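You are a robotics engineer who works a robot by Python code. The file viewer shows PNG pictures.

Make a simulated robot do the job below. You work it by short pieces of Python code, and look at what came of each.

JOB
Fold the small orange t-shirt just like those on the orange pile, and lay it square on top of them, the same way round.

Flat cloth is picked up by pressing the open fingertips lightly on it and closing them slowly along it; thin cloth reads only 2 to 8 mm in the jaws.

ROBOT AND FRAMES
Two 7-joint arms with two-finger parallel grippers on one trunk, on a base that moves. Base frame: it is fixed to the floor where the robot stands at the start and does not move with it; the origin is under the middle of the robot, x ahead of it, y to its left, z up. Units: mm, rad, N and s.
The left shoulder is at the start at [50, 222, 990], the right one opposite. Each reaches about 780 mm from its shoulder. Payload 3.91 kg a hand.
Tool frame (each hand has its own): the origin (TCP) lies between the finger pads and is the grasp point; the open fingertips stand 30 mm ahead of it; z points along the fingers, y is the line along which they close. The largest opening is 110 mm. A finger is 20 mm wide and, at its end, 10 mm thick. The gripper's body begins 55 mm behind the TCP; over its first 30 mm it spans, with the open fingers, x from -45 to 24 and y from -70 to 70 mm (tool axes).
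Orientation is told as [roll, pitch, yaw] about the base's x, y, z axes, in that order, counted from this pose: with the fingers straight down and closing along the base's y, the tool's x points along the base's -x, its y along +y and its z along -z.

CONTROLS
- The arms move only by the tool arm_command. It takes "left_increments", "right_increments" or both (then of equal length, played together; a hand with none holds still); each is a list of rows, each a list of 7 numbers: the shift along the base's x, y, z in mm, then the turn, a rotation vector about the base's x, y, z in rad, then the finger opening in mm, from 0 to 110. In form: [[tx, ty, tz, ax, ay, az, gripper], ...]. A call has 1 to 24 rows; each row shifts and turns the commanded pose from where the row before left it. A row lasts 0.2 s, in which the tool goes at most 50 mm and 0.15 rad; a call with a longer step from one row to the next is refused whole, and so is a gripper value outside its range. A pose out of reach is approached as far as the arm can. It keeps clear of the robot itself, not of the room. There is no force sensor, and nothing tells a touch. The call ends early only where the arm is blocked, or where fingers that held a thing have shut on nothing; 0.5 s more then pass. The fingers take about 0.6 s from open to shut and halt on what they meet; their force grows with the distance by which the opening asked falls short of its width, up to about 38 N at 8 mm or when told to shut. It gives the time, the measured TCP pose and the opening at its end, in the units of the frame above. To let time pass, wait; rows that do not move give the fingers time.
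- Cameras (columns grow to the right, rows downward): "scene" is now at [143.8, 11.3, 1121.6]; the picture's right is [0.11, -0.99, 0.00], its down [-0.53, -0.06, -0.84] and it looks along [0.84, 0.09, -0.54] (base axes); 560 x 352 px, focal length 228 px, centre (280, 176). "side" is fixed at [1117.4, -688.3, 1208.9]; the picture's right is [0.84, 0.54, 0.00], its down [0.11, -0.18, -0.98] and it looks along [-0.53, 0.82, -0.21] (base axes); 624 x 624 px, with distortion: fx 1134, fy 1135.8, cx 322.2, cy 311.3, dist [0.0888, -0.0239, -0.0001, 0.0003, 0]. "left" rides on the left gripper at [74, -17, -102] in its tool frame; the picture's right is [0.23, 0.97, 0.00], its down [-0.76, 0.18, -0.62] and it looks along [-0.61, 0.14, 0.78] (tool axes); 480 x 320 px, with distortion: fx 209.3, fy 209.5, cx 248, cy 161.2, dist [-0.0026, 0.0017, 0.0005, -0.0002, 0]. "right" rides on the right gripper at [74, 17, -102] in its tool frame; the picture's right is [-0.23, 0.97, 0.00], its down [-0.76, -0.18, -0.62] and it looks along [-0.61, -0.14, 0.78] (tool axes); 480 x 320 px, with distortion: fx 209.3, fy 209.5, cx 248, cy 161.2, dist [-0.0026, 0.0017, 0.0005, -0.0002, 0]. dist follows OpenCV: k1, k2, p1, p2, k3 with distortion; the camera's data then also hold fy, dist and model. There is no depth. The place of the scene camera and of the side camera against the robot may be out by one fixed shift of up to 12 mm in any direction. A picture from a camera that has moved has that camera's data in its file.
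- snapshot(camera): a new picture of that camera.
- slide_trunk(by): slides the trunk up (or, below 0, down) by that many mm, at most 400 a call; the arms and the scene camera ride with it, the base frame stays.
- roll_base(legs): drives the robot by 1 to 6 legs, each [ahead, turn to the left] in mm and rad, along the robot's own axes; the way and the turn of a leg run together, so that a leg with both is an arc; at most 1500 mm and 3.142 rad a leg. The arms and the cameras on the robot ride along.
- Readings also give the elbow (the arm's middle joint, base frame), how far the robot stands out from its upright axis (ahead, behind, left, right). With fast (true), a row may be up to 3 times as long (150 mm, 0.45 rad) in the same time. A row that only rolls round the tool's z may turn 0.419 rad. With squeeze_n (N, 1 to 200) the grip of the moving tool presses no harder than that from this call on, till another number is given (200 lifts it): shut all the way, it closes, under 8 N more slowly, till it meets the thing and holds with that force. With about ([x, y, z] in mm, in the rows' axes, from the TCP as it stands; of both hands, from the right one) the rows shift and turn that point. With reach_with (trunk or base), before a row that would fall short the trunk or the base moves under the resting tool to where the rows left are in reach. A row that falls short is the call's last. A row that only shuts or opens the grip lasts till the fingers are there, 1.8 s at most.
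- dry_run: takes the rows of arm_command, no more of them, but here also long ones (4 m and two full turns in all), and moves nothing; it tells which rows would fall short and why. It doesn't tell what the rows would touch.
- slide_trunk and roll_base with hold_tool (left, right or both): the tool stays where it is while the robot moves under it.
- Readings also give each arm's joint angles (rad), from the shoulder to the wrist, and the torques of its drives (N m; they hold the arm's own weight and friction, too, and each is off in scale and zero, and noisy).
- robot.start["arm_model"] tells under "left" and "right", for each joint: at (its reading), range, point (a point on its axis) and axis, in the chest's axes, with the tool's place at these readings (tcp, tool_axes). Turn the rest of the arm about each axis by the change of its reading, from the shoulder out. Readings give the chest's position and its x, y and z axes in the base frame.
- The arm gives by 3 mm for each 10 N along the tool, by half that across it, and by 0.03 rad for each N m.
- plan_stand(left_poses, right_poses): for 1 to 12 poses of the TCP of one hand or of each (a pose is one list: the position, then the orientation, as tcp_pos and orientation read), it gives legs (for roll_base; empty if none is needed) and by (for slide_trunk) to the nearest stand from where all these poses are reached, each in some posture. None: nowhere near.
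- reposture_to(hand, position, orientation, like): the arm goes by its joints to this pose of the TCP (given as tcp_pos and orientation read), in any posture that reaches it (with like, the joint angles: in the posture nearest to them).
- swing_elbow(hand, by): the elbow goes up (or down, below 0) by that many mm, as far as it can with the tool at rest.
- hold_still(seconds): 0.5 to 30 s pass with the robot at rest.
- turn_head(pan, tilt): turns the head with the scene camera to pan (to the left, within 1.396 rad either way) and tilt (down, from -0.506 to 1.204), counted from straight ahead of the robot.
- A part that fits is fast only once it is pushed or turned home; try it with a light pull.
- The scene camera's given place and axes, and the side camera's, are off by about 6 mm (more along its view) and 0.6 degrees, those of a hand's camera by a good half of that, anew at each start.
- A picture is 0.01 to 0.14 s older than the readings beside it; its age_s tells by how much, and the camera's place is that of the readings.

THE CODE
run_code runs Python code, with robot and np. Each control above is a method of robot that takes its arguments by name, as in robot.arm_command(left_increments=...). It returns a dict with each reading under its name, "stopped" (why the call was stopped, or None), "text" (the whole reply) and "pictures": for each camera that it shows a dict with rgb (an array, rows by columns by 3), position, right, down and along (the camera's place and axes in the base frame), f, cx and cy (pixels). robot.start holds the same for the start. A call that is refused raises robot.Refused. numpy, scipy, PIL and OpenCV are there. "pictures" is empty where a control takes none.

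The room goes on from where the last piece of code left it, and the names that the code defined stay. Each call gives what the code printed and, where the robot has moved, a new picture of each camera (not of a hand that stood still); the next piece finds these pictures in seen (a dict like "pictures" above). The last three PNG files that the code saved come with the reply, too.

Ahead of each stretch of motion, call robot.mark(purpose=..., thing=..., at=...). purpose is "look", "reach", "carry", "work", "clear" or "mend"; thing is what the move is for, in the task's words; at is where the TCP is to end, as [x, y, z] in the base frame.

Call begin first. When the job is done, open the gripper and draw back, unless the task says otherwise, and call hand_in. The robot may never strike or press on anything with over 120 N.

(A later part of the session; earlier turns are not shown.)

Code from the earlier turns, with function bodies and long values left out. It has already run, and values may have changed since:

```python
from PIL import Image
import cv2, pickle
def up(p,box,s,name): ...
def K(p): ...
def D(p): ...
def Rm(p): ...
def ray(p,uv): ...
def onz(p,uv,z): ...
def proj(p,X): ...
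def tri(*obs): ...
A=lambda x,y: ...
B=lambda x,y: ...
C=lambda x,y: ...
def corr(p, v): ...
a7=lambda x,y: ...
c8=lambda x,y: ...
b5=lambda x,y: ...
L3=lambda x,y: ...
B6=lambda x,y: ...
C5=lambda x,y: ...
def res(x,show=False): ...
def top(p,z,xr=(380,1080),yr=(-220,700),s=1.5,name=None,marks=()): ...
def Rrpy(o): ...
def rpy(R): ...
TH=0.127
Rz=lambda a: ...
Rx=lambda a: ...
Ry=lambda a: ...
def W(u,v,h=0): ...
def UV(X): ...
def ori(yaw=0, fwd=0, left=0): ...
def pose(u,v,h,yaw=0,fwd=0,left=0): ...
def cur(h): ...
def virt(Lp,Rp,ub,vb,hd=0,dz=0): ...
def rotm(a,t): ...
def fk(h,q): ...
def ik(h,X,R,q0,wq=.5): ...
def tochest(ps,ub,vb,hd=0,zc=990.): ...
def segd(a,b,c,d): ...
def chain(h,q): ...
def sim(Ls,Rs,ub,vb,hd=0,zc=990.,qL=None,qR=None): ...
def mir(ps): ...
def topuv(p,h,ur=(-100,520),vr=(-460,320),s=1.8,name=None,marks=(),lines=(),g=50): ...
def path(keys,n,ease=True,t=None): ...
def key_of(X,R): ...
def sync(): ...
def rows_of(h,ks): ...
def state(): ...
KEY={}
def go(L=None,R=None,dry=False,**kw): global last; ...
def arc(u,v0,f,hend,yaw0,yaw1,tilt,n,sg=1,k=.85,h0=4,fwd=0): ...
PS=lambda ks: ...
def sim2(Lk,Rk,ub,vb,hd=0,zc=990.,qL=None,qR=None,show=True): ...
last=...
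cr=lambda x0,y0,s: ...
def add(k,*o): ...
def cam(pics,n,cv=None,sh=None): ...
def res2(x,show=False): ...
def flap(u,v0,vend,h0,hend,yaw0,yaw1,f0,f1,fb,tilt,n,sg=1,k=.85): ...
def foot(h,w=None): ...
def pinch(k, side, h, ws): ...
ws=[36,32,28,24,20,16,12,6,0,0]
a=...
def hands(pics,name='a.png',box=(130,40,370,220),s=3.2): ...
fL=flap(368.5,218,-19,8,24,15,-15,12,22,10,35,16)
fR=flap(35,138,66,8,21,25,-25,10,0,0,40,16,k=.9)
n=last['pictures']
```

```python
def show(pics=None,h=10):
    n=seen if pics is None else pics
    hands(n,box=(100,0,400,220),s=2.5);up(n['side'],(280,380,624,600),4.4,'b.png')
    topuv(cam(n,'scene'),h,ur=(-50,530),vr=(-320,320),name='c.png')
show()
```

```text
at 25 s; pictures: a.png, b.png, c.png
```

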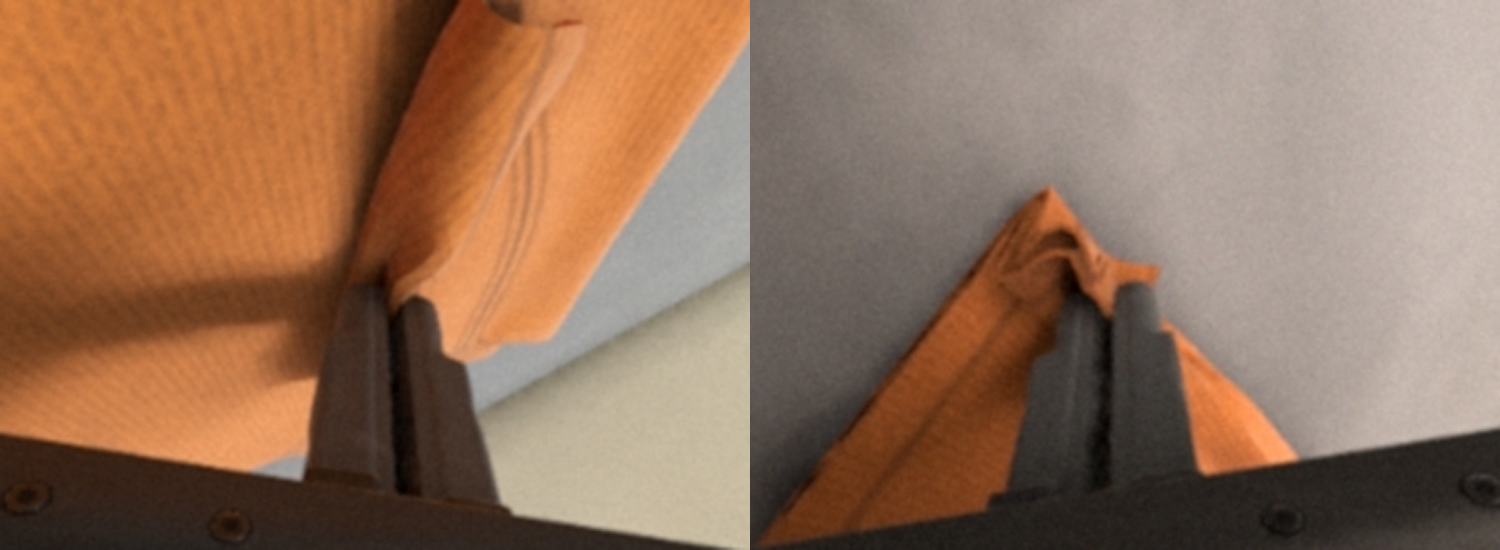

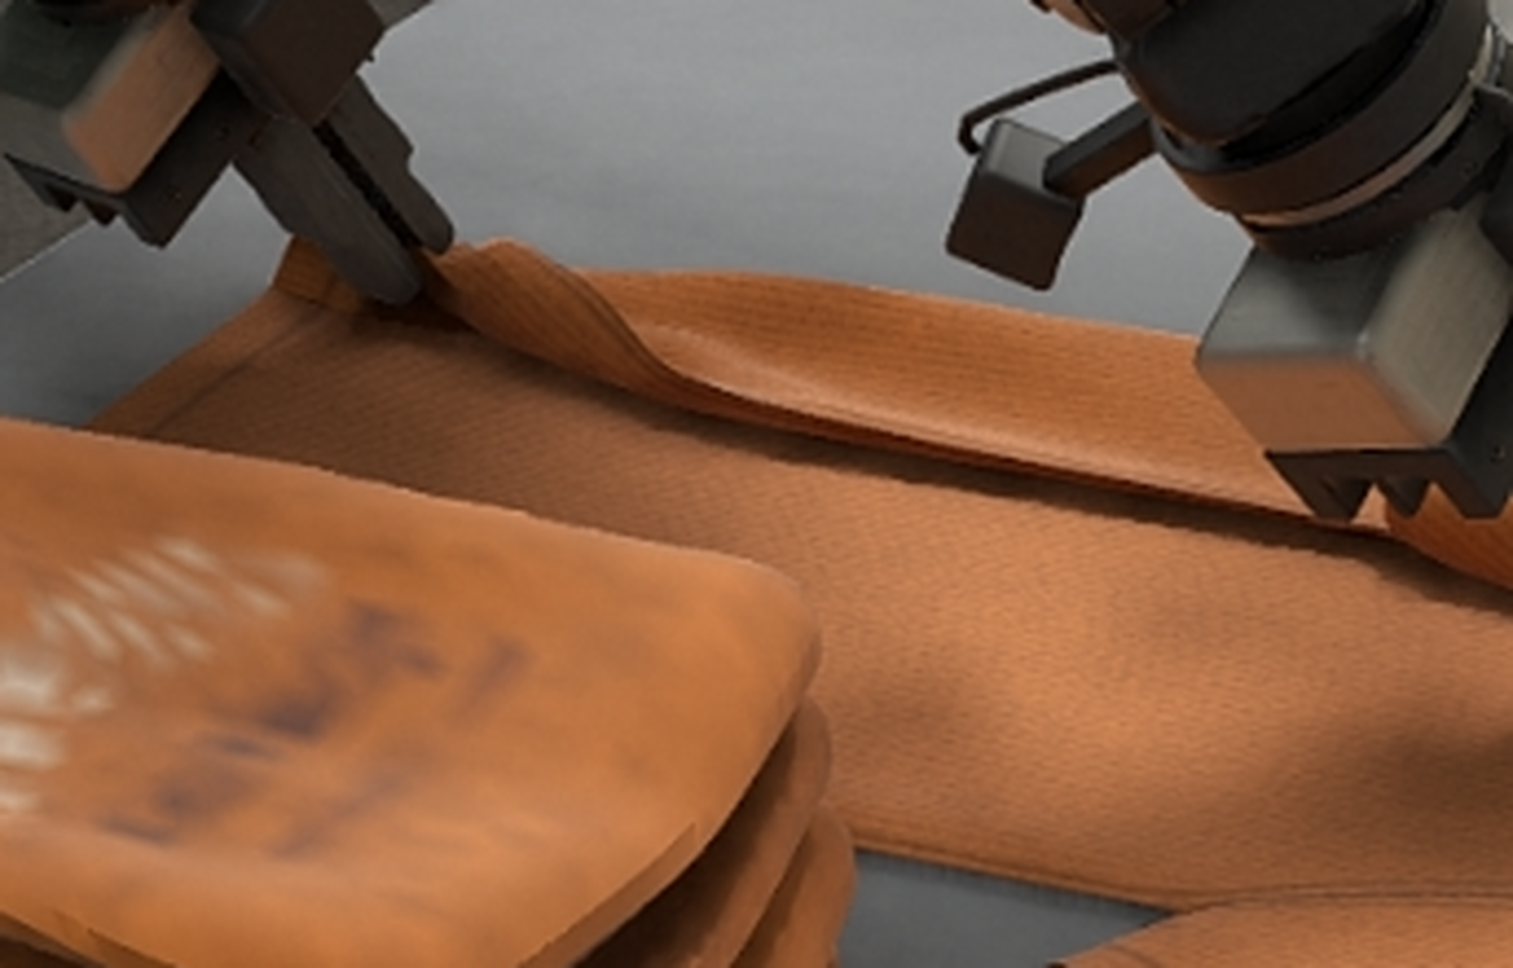

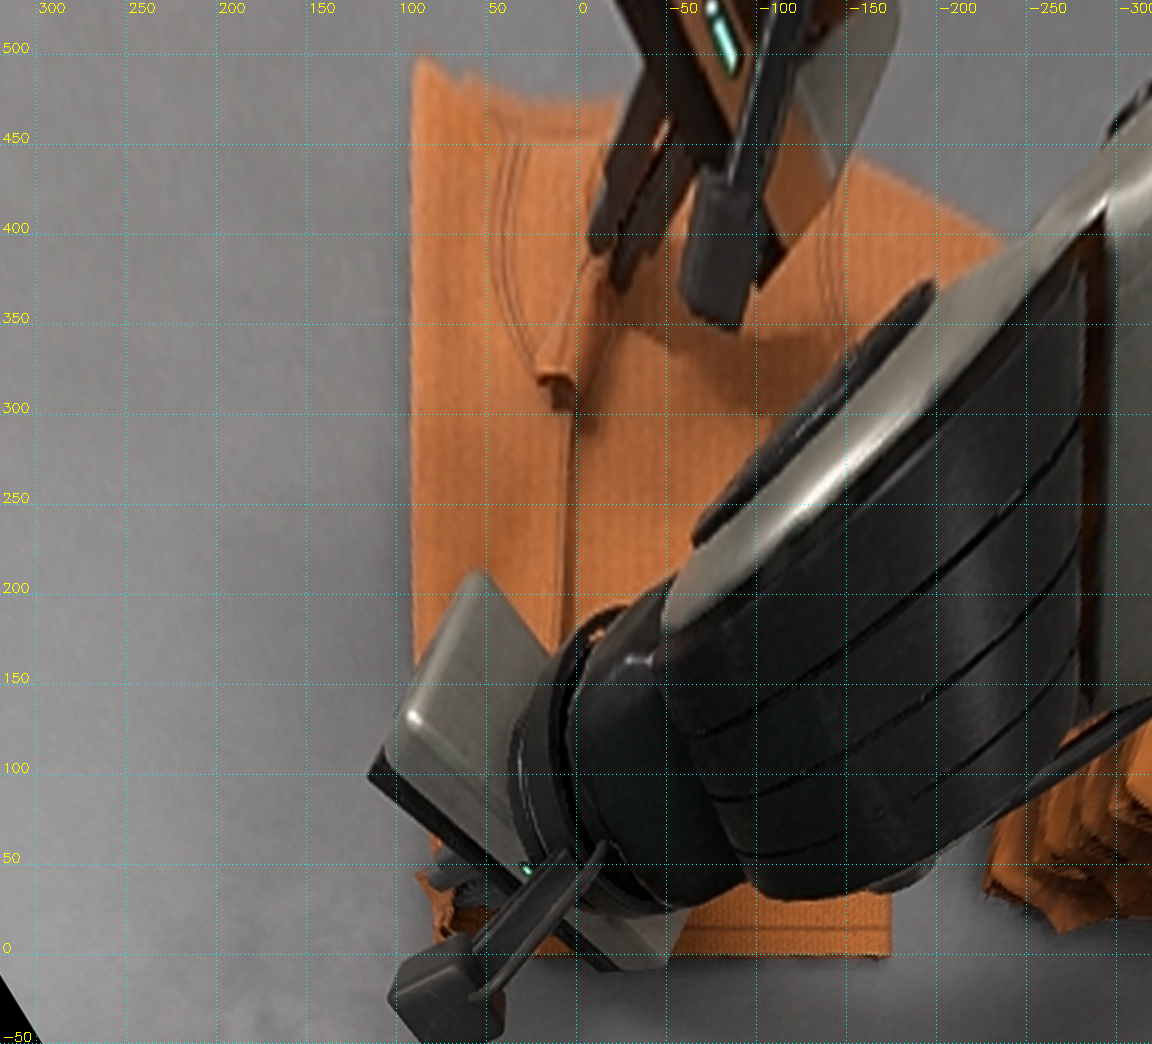

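```python
eL=[368.5,-3,24,-15,22,35,0];eR=[34,88,23,-20,0,46,0]
a=path([KEY['left'],[368.5,-9,42,-15,22,35,0],eL],6,t=[0,.5,1]);b=path([KEY['right'],[34,78,33,-22,0,43,0],eR],6,t=[0,.5,1])
robot.mark(purpose="work",thing="set the t-shirt's left fold to the pile's width",at=list(pose(*eL[:6])[0]))
go(a,b)
def snap(ns=('scene','side','left','right')):
    out={}
    for n in ns: out.update(robot.snapshot(camera=n)['pictures'])
    return out
N=snap();show(N)
```

```text
t 26.3 stopped None
left key [368.6  -2.9  24.2 -14.6  22.   35.1] w 3.2 err [0.2 0.  0.1] q [1.808, -0.195, -2.058, 0.918, 1.391, -1.477, 0.773] tq [15.83, 1.36, 3.22, -2.78, -0.65, -0.12, -0.02] elb [ 97. 134. 254.]
right key [ 34.5  87.9  22.4 -20.    0.2  46.1] w 3.2 err [ 0.4 -0.  -0.6] q [1.965, 0.304, -1.958, 2.428, -2.41, 0.705, -0.202] tq [7.28, 0.63, 6.36, -0.62, -0.75, -0.33, -0.09] elb [  69. -306.  299.]
at 27 s; pictures: scene, right, left, side, a.png, b.png, c.png
```

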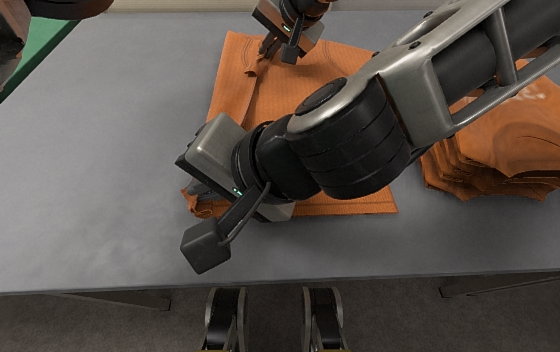

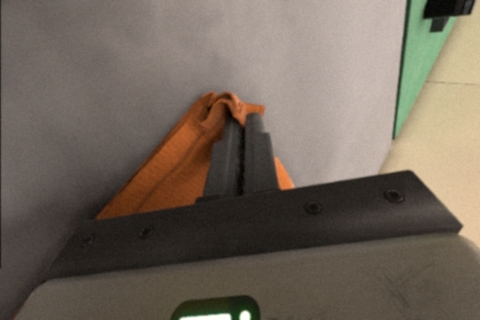

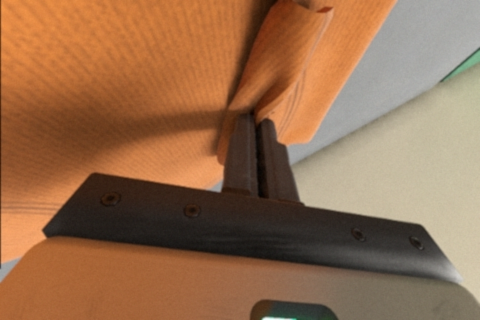

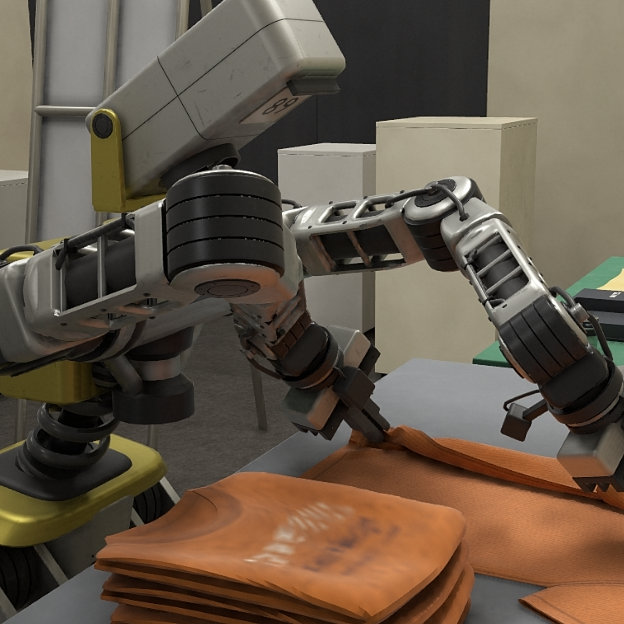

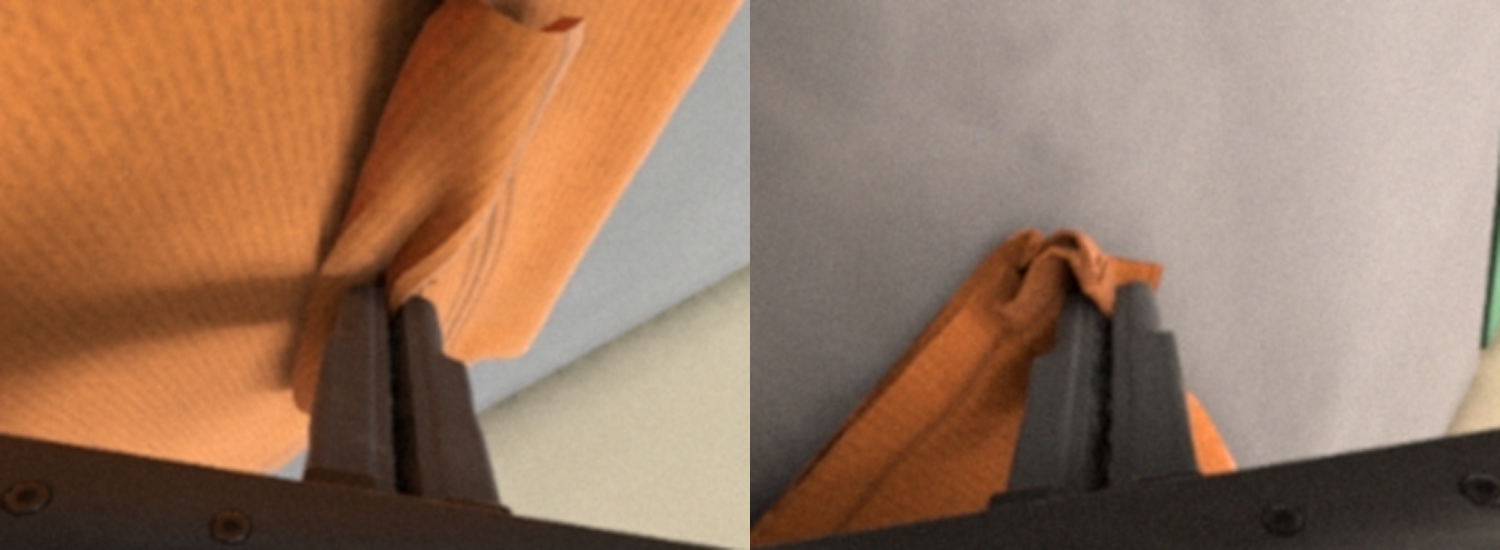

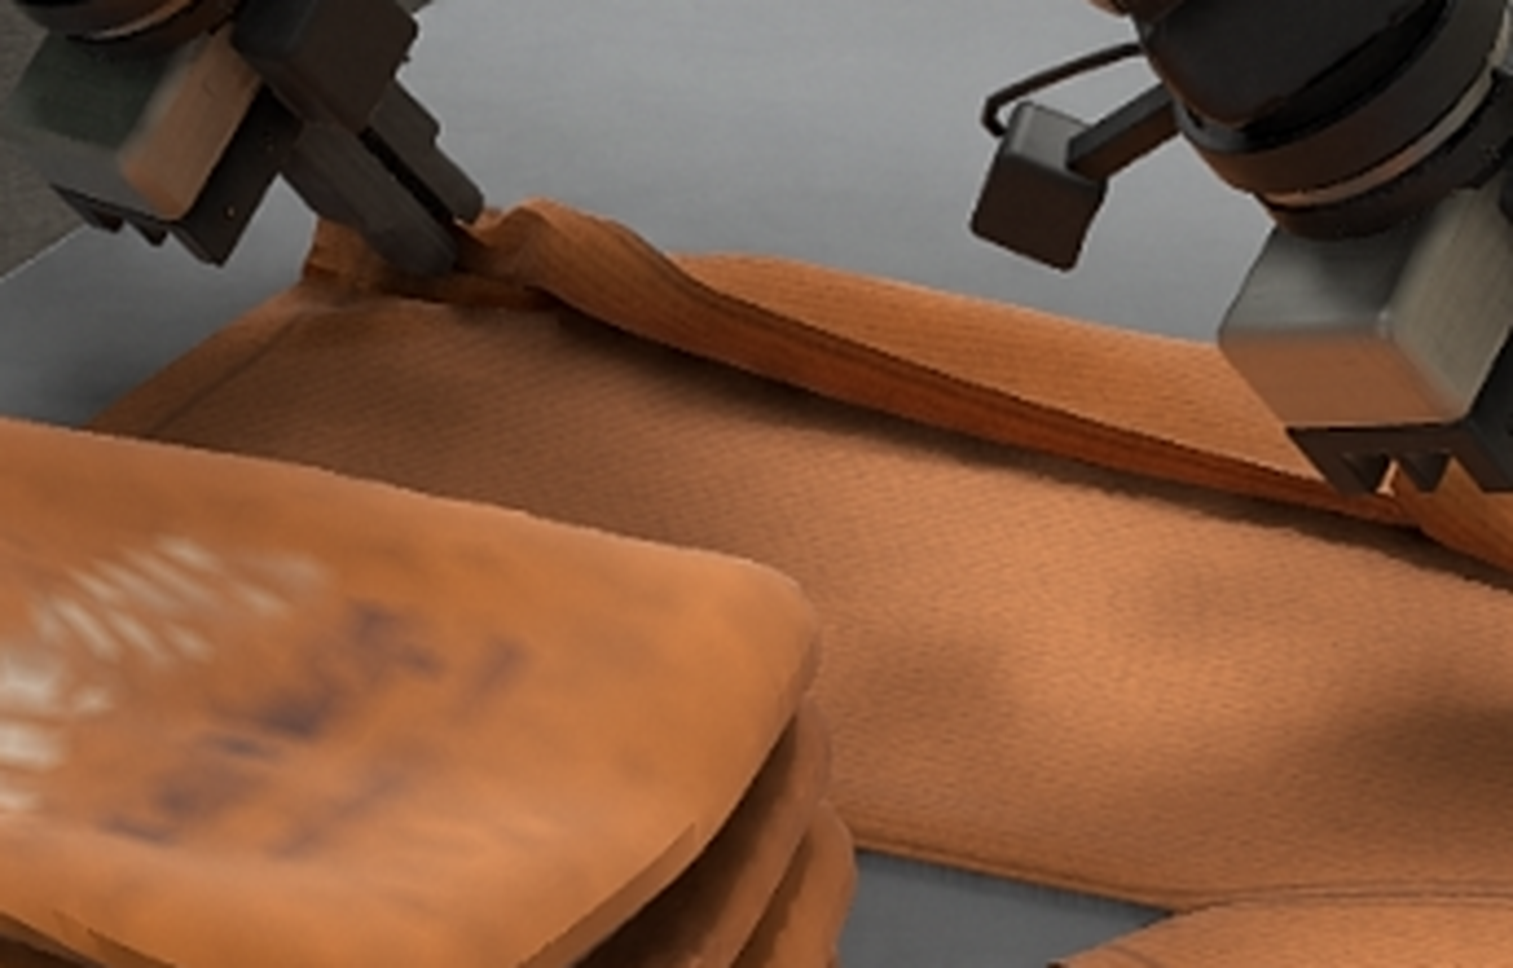

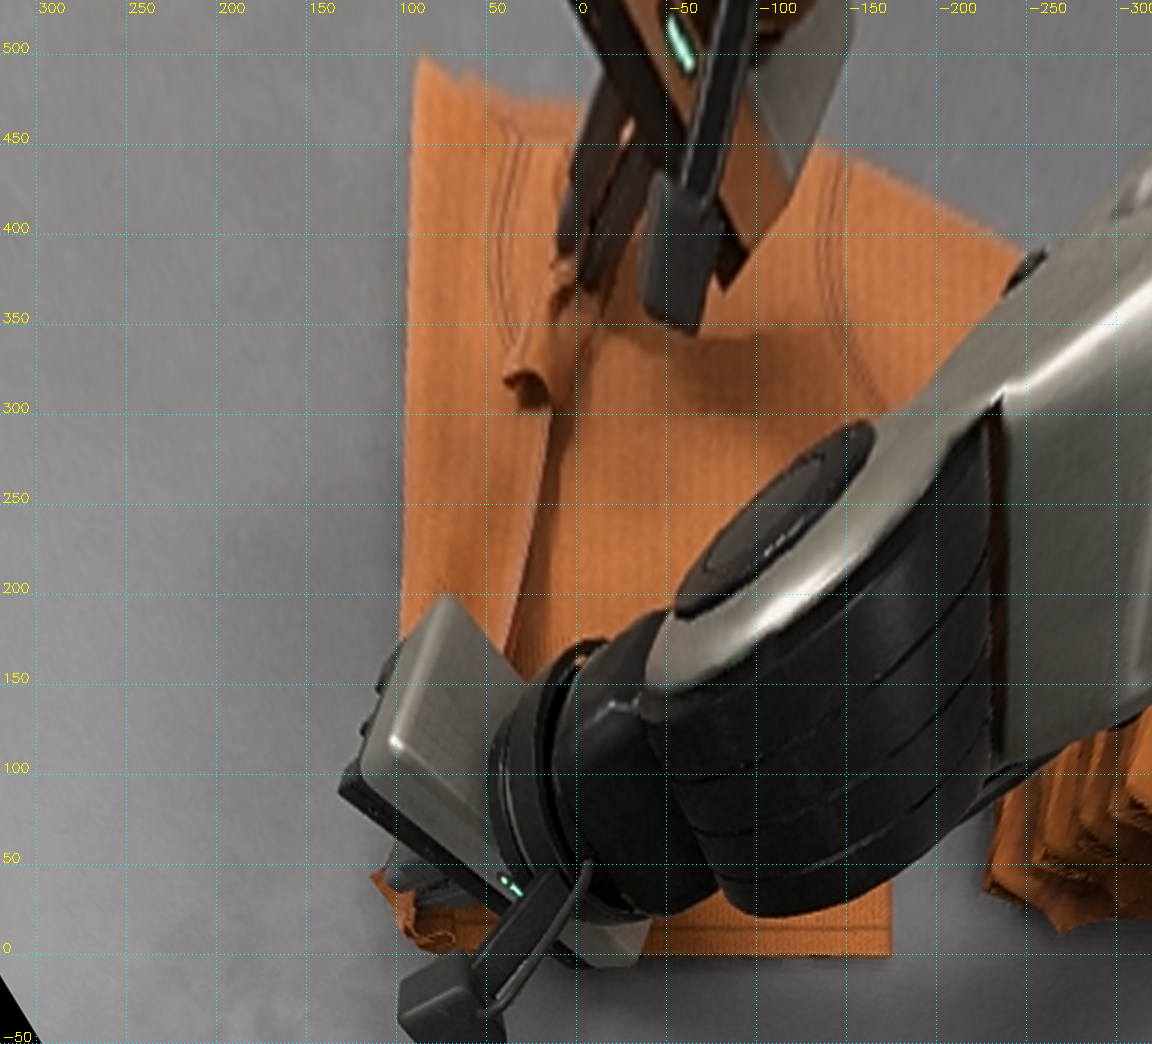

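```python
eL=[368.5,-15,24,-15,22,38,0];eR=[35,69,21,-20,0,45,0]
a=path([KEY['left'],[368.5,55,80,-5,24,22,0],[368.5,128,78,3,22,10,0]],8,t=[0,.55,1])+path([[368.5,128,78,3,22,10,0],[368.5,60,66,-6,24,24,0],eL],10,t=[0,.45,1])
b=path([KEY['right'],[35,98,42,-8,2,32,0],[35,122,28,5,4,18,0]],8,t=[0,.5,1])+path([[35,122,28,5,4,18,0],[35,97,31,-6,2,31,0],eR],10,t=[0,.45,1])
go(a,b,dry=True)
robot.mark(purpose="mend",thing="lay the t-shirt's left fold again at the pile's width",at=list(pose(*eL[:6])[0]))
go(a,b)
N=snap();show(N)
```

```text
max step [(np.float64(26.1), np.float64(0.099)), (np.float64(9.8), np.float64(0.116))] every row is in reach
t 30.6 stopped None
left key [368.  -15.3  24.4 -14.7  22.1  38.1] w 3.2 err [-0.4 -0.4  0.4] q [1.778, -0.269, -2.066, 0.824, 1.367, -1.51, 0.74] tq [16.23, 1.59, 3.02, -2.56, -0.65, -0.08, 0.02] elb [ 92. 114. 244.]
right key [ 34.5  69.2  21.8 -20.2  -0.   45.2] w 3.2 err [-0.6  0.1  0.7] q [2.018, 0.358, -2.011, 2.464, -2.407, 0.654, -0.208] tq [7.49, 0.45, 6.13, -0.77, -0.48, -0.27, -0.13] elb [  59. -320.  311.]
at 31 s; pictures: scene, right, left, side, a.png, b.png, c.png
```

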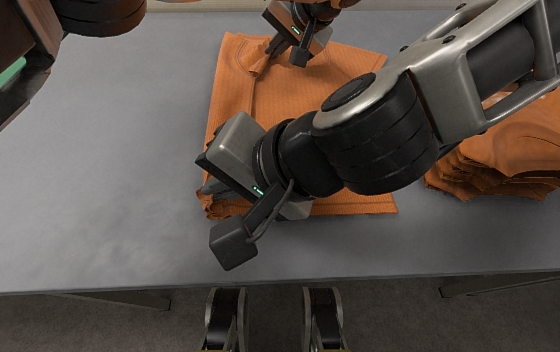

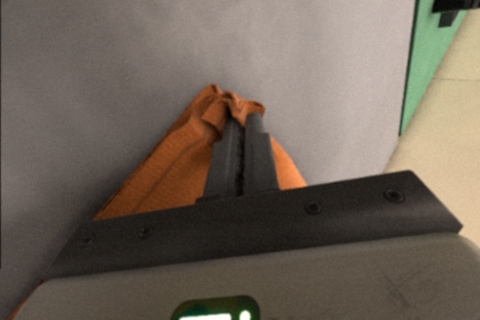

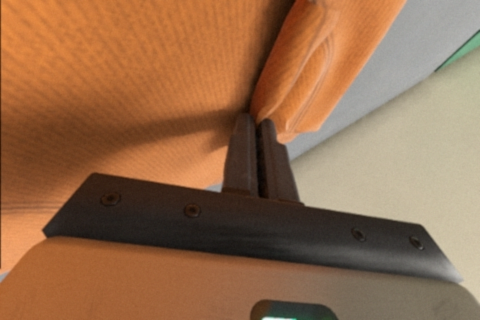

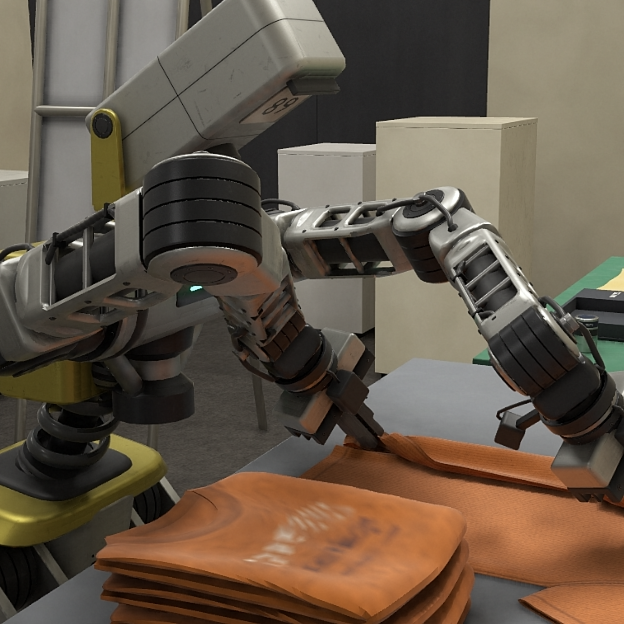

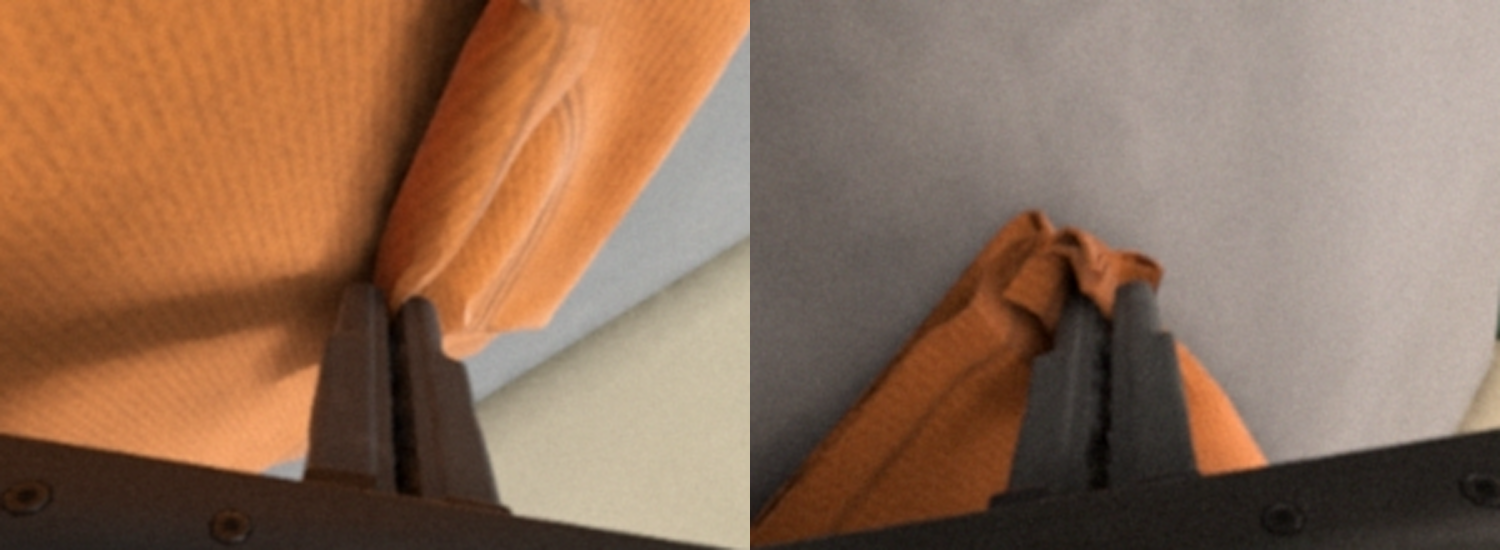

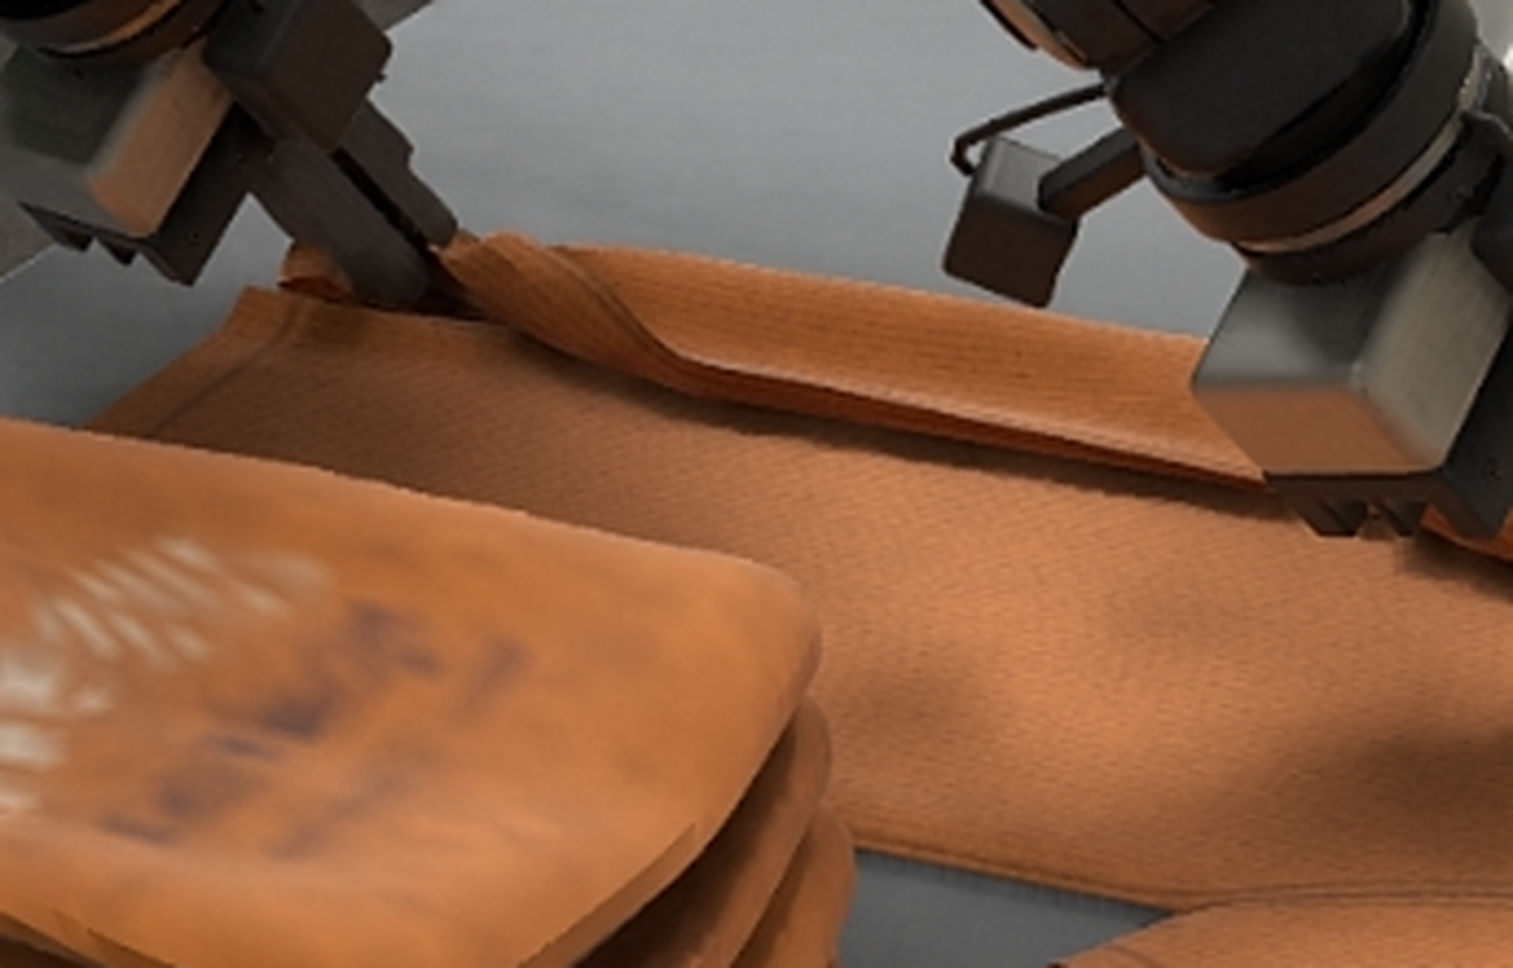

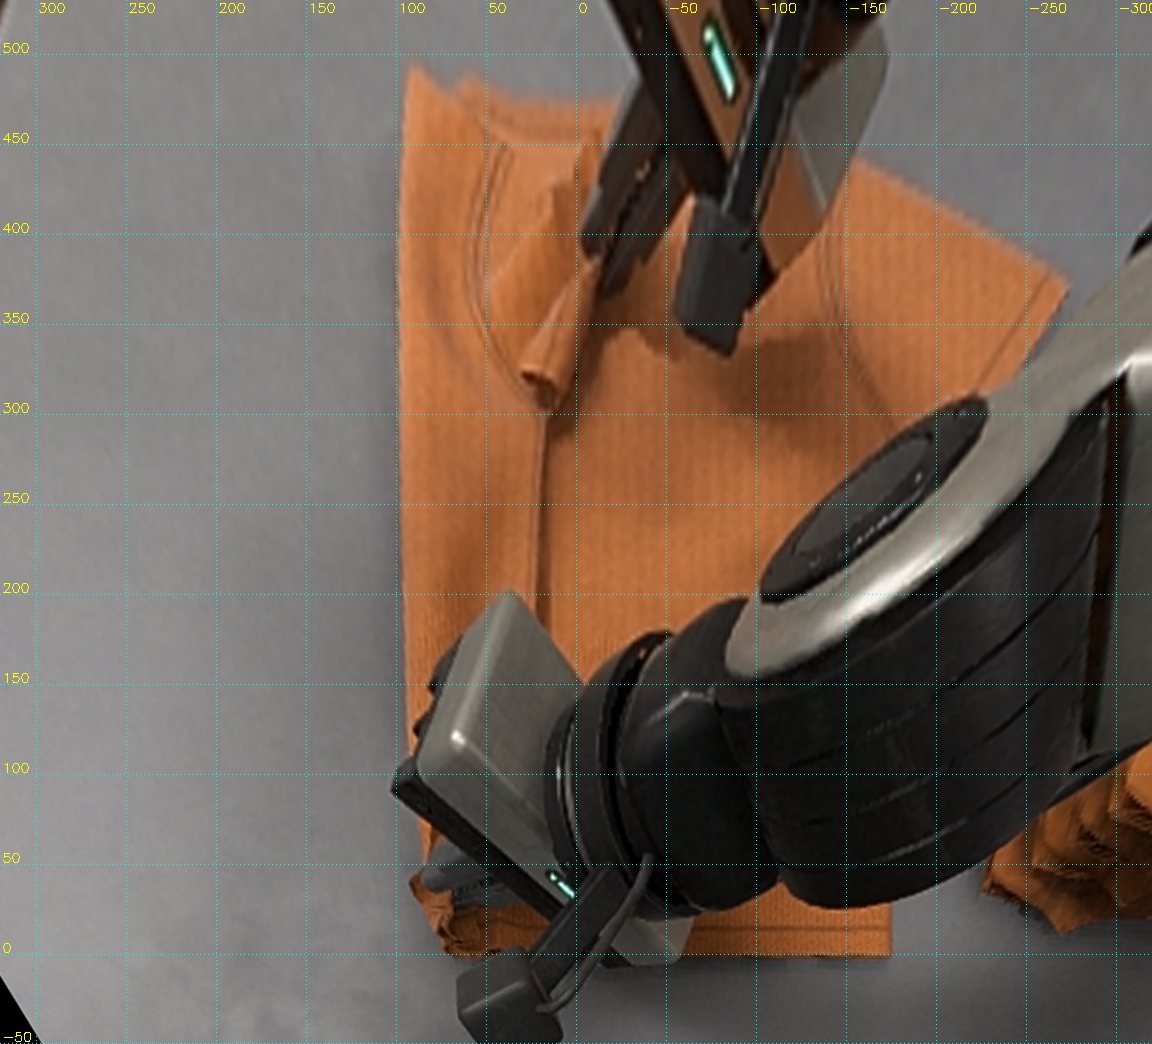

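```python
def opened(k,side,w,lift=0):
    k=np.array(k,float);R=ori(*k[3:6]);d=Rz(-TH)@R[:,1]*side;q=k.copy();q[:3]+=d*(w-3)/2;q[2]+=lift;q[6]=w;return q
robot.mark(purpose="clear",thing="the t-shirt's left fold",at=list(pose(340,-80,90,-15,22,30)[0]))
go([opened(KEY['left'],1,w,l) for w,l in((12,1),(20,2),(26,3))],[opened(KEY['right'],1,w,l) for w,l in((12,2),(20,4),(26,5))])
N=snap();show(N)
```

```text
t 31.7 stopped None
left key [371.4  -6.3  34.7 -14.5  22.2  38. ] w 26.1 err [ 0.6 -0.   0.6] q [1.803, -0.236, -2.054, 0.855, 1.367, -1.513, 0.731] tq [15.71, 1.39, 3.06, -2.88, -0.61, -0.18, -0.02] elb [ 95. 123. 252.]
right key [ 37.   77.3  33.9 -20.2   0.   45.1] w 26.1 err [-0.9  0.6 -0.2] q [2.063, 0.333, -1.984, 2.44, -2.332, 0.632, -0.222] tq [7.61, 1.34, 6.42, -1.13, -0.62, -0.4, -0.16] elb [  55. -314.  324.]
at 32 s; pictures: scene, right, left, side, a.png, b.png, c.png
```

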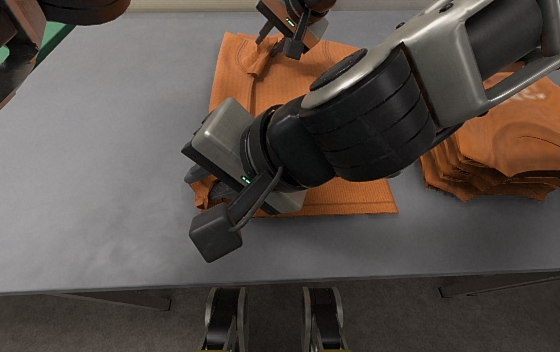

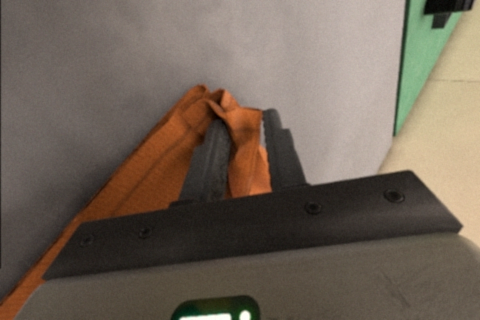

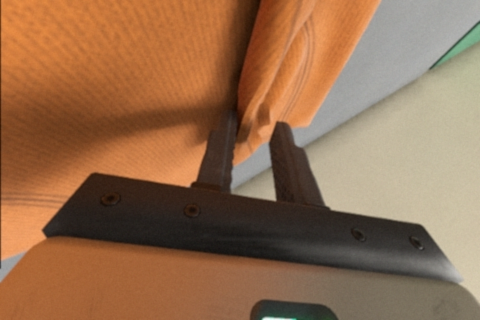

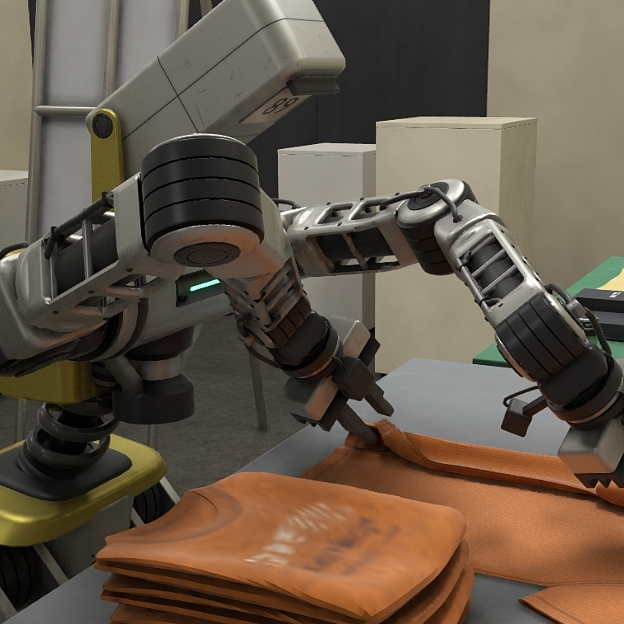

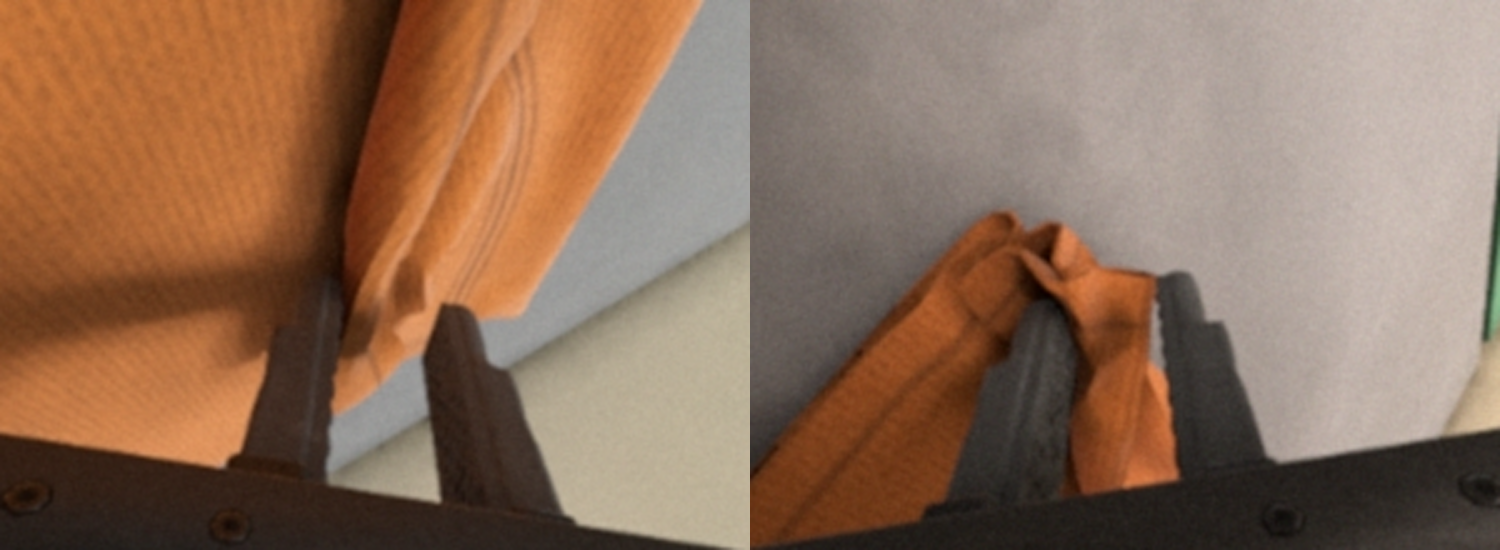

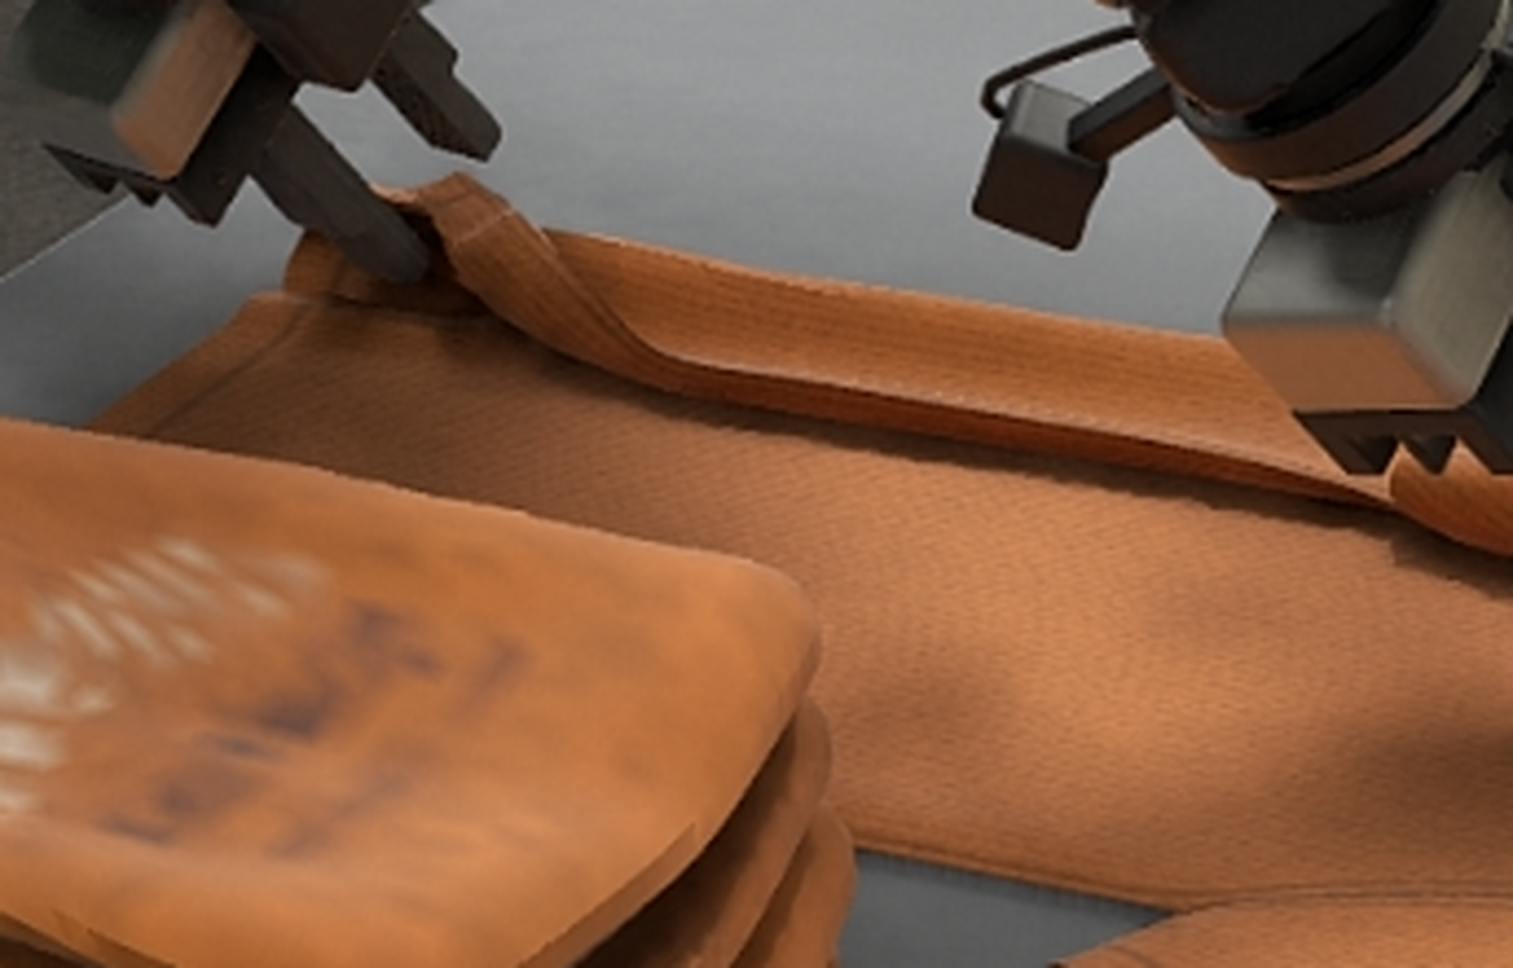

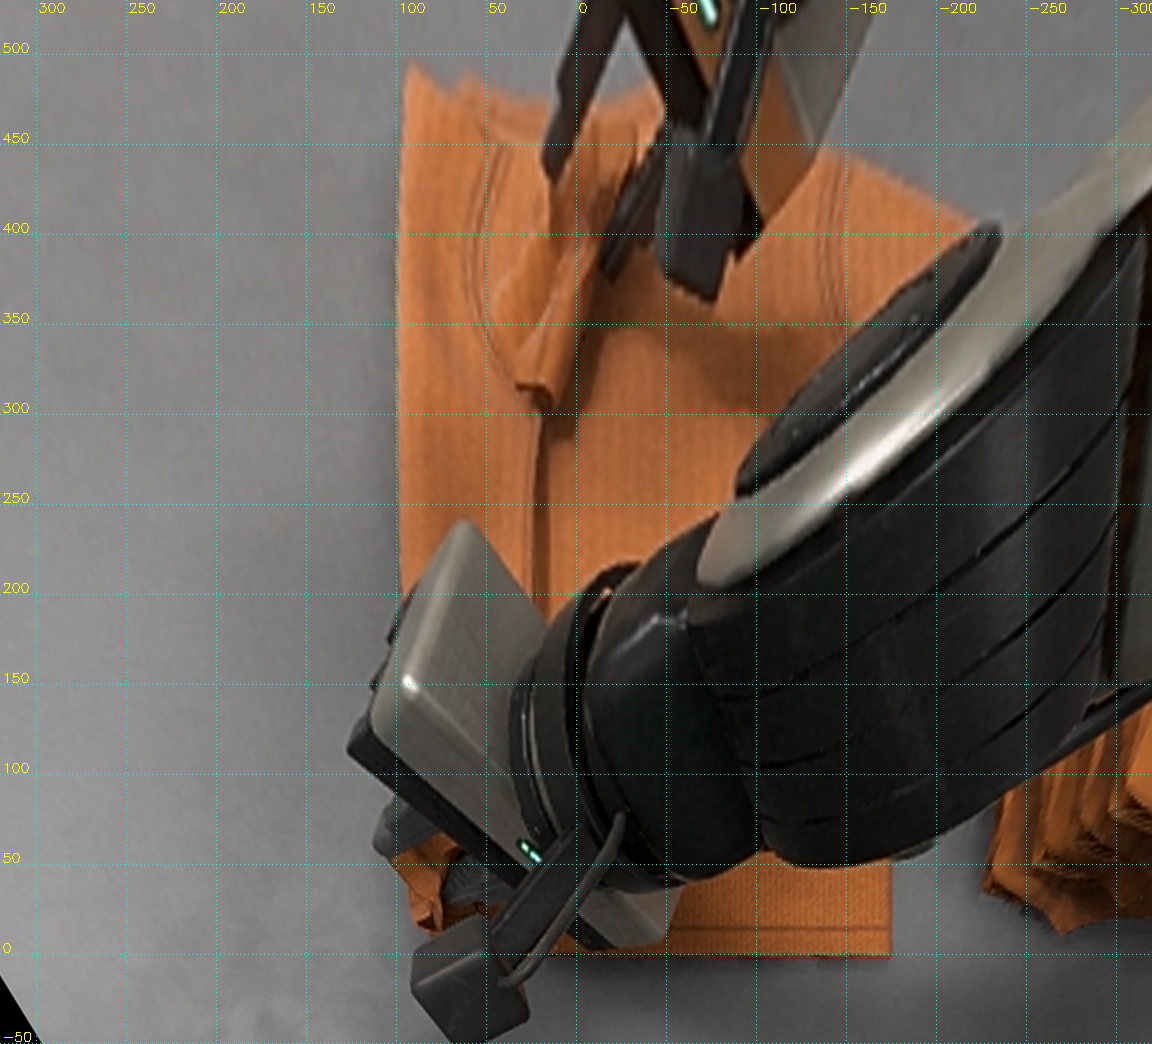

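```python
a=path([KEY['left'],[370,7,27,-15,22,12,26],[362,-30,24,-18,22,3,26],[350,-75,23,-20,22,0,26],[340,-88,70,-15,22,0,34]],14,t=[0,.27,.5,.75,1])
b=path([KEY['right'],[30,90,30,-10,0,15,26],[27,55,27,-5,0,4,26],[26,8,24,0,0,0,26],[26,-12,70,0,0,0,34]],14,t=[0,.27,.5,.75,1])
go(a,b,dry=True)
robot.mark(purpose="work",thing="smooth the t-shirt's left flap and sleeve",at=list(pose(*a[-1][:6])[0]))
go(a,b)
N=snap();show(N)
```

```text
max step [(np.float64(20.8), np.float64(0.11)), (np.float64(20.0), np.float64(0.134))] every row is in reach
t 35.2 stopped None
left key [339.4 -88.4  70.1 -14.6  22.    0.2] w 35.1 err [-0.6 -0.6  0.1] q [1.834, -0.051, -1.74, 1.0, 1.604, -1.304, 0.85] tq [16.08, 1.84, 4.64, -1.76, -0.27, 0.24, -0.02] elb [103. 175. 270.]
right key [ 25.5 -12.2  70.3   0.1  -0.   -0.1] w 35.1 err [-0.5 -0.2  0.3] q [2.327, 0.23, -1.862, 2.115, -0.941, 1.164, -1.541] tq [6.75, 3.09, 5.35, -2.25, -0.19, -0.16, -0.14] elb [  18. -282.  394.]
at 35 s; pictures: scene, right, left, side, a.png, b.png, c.png
```

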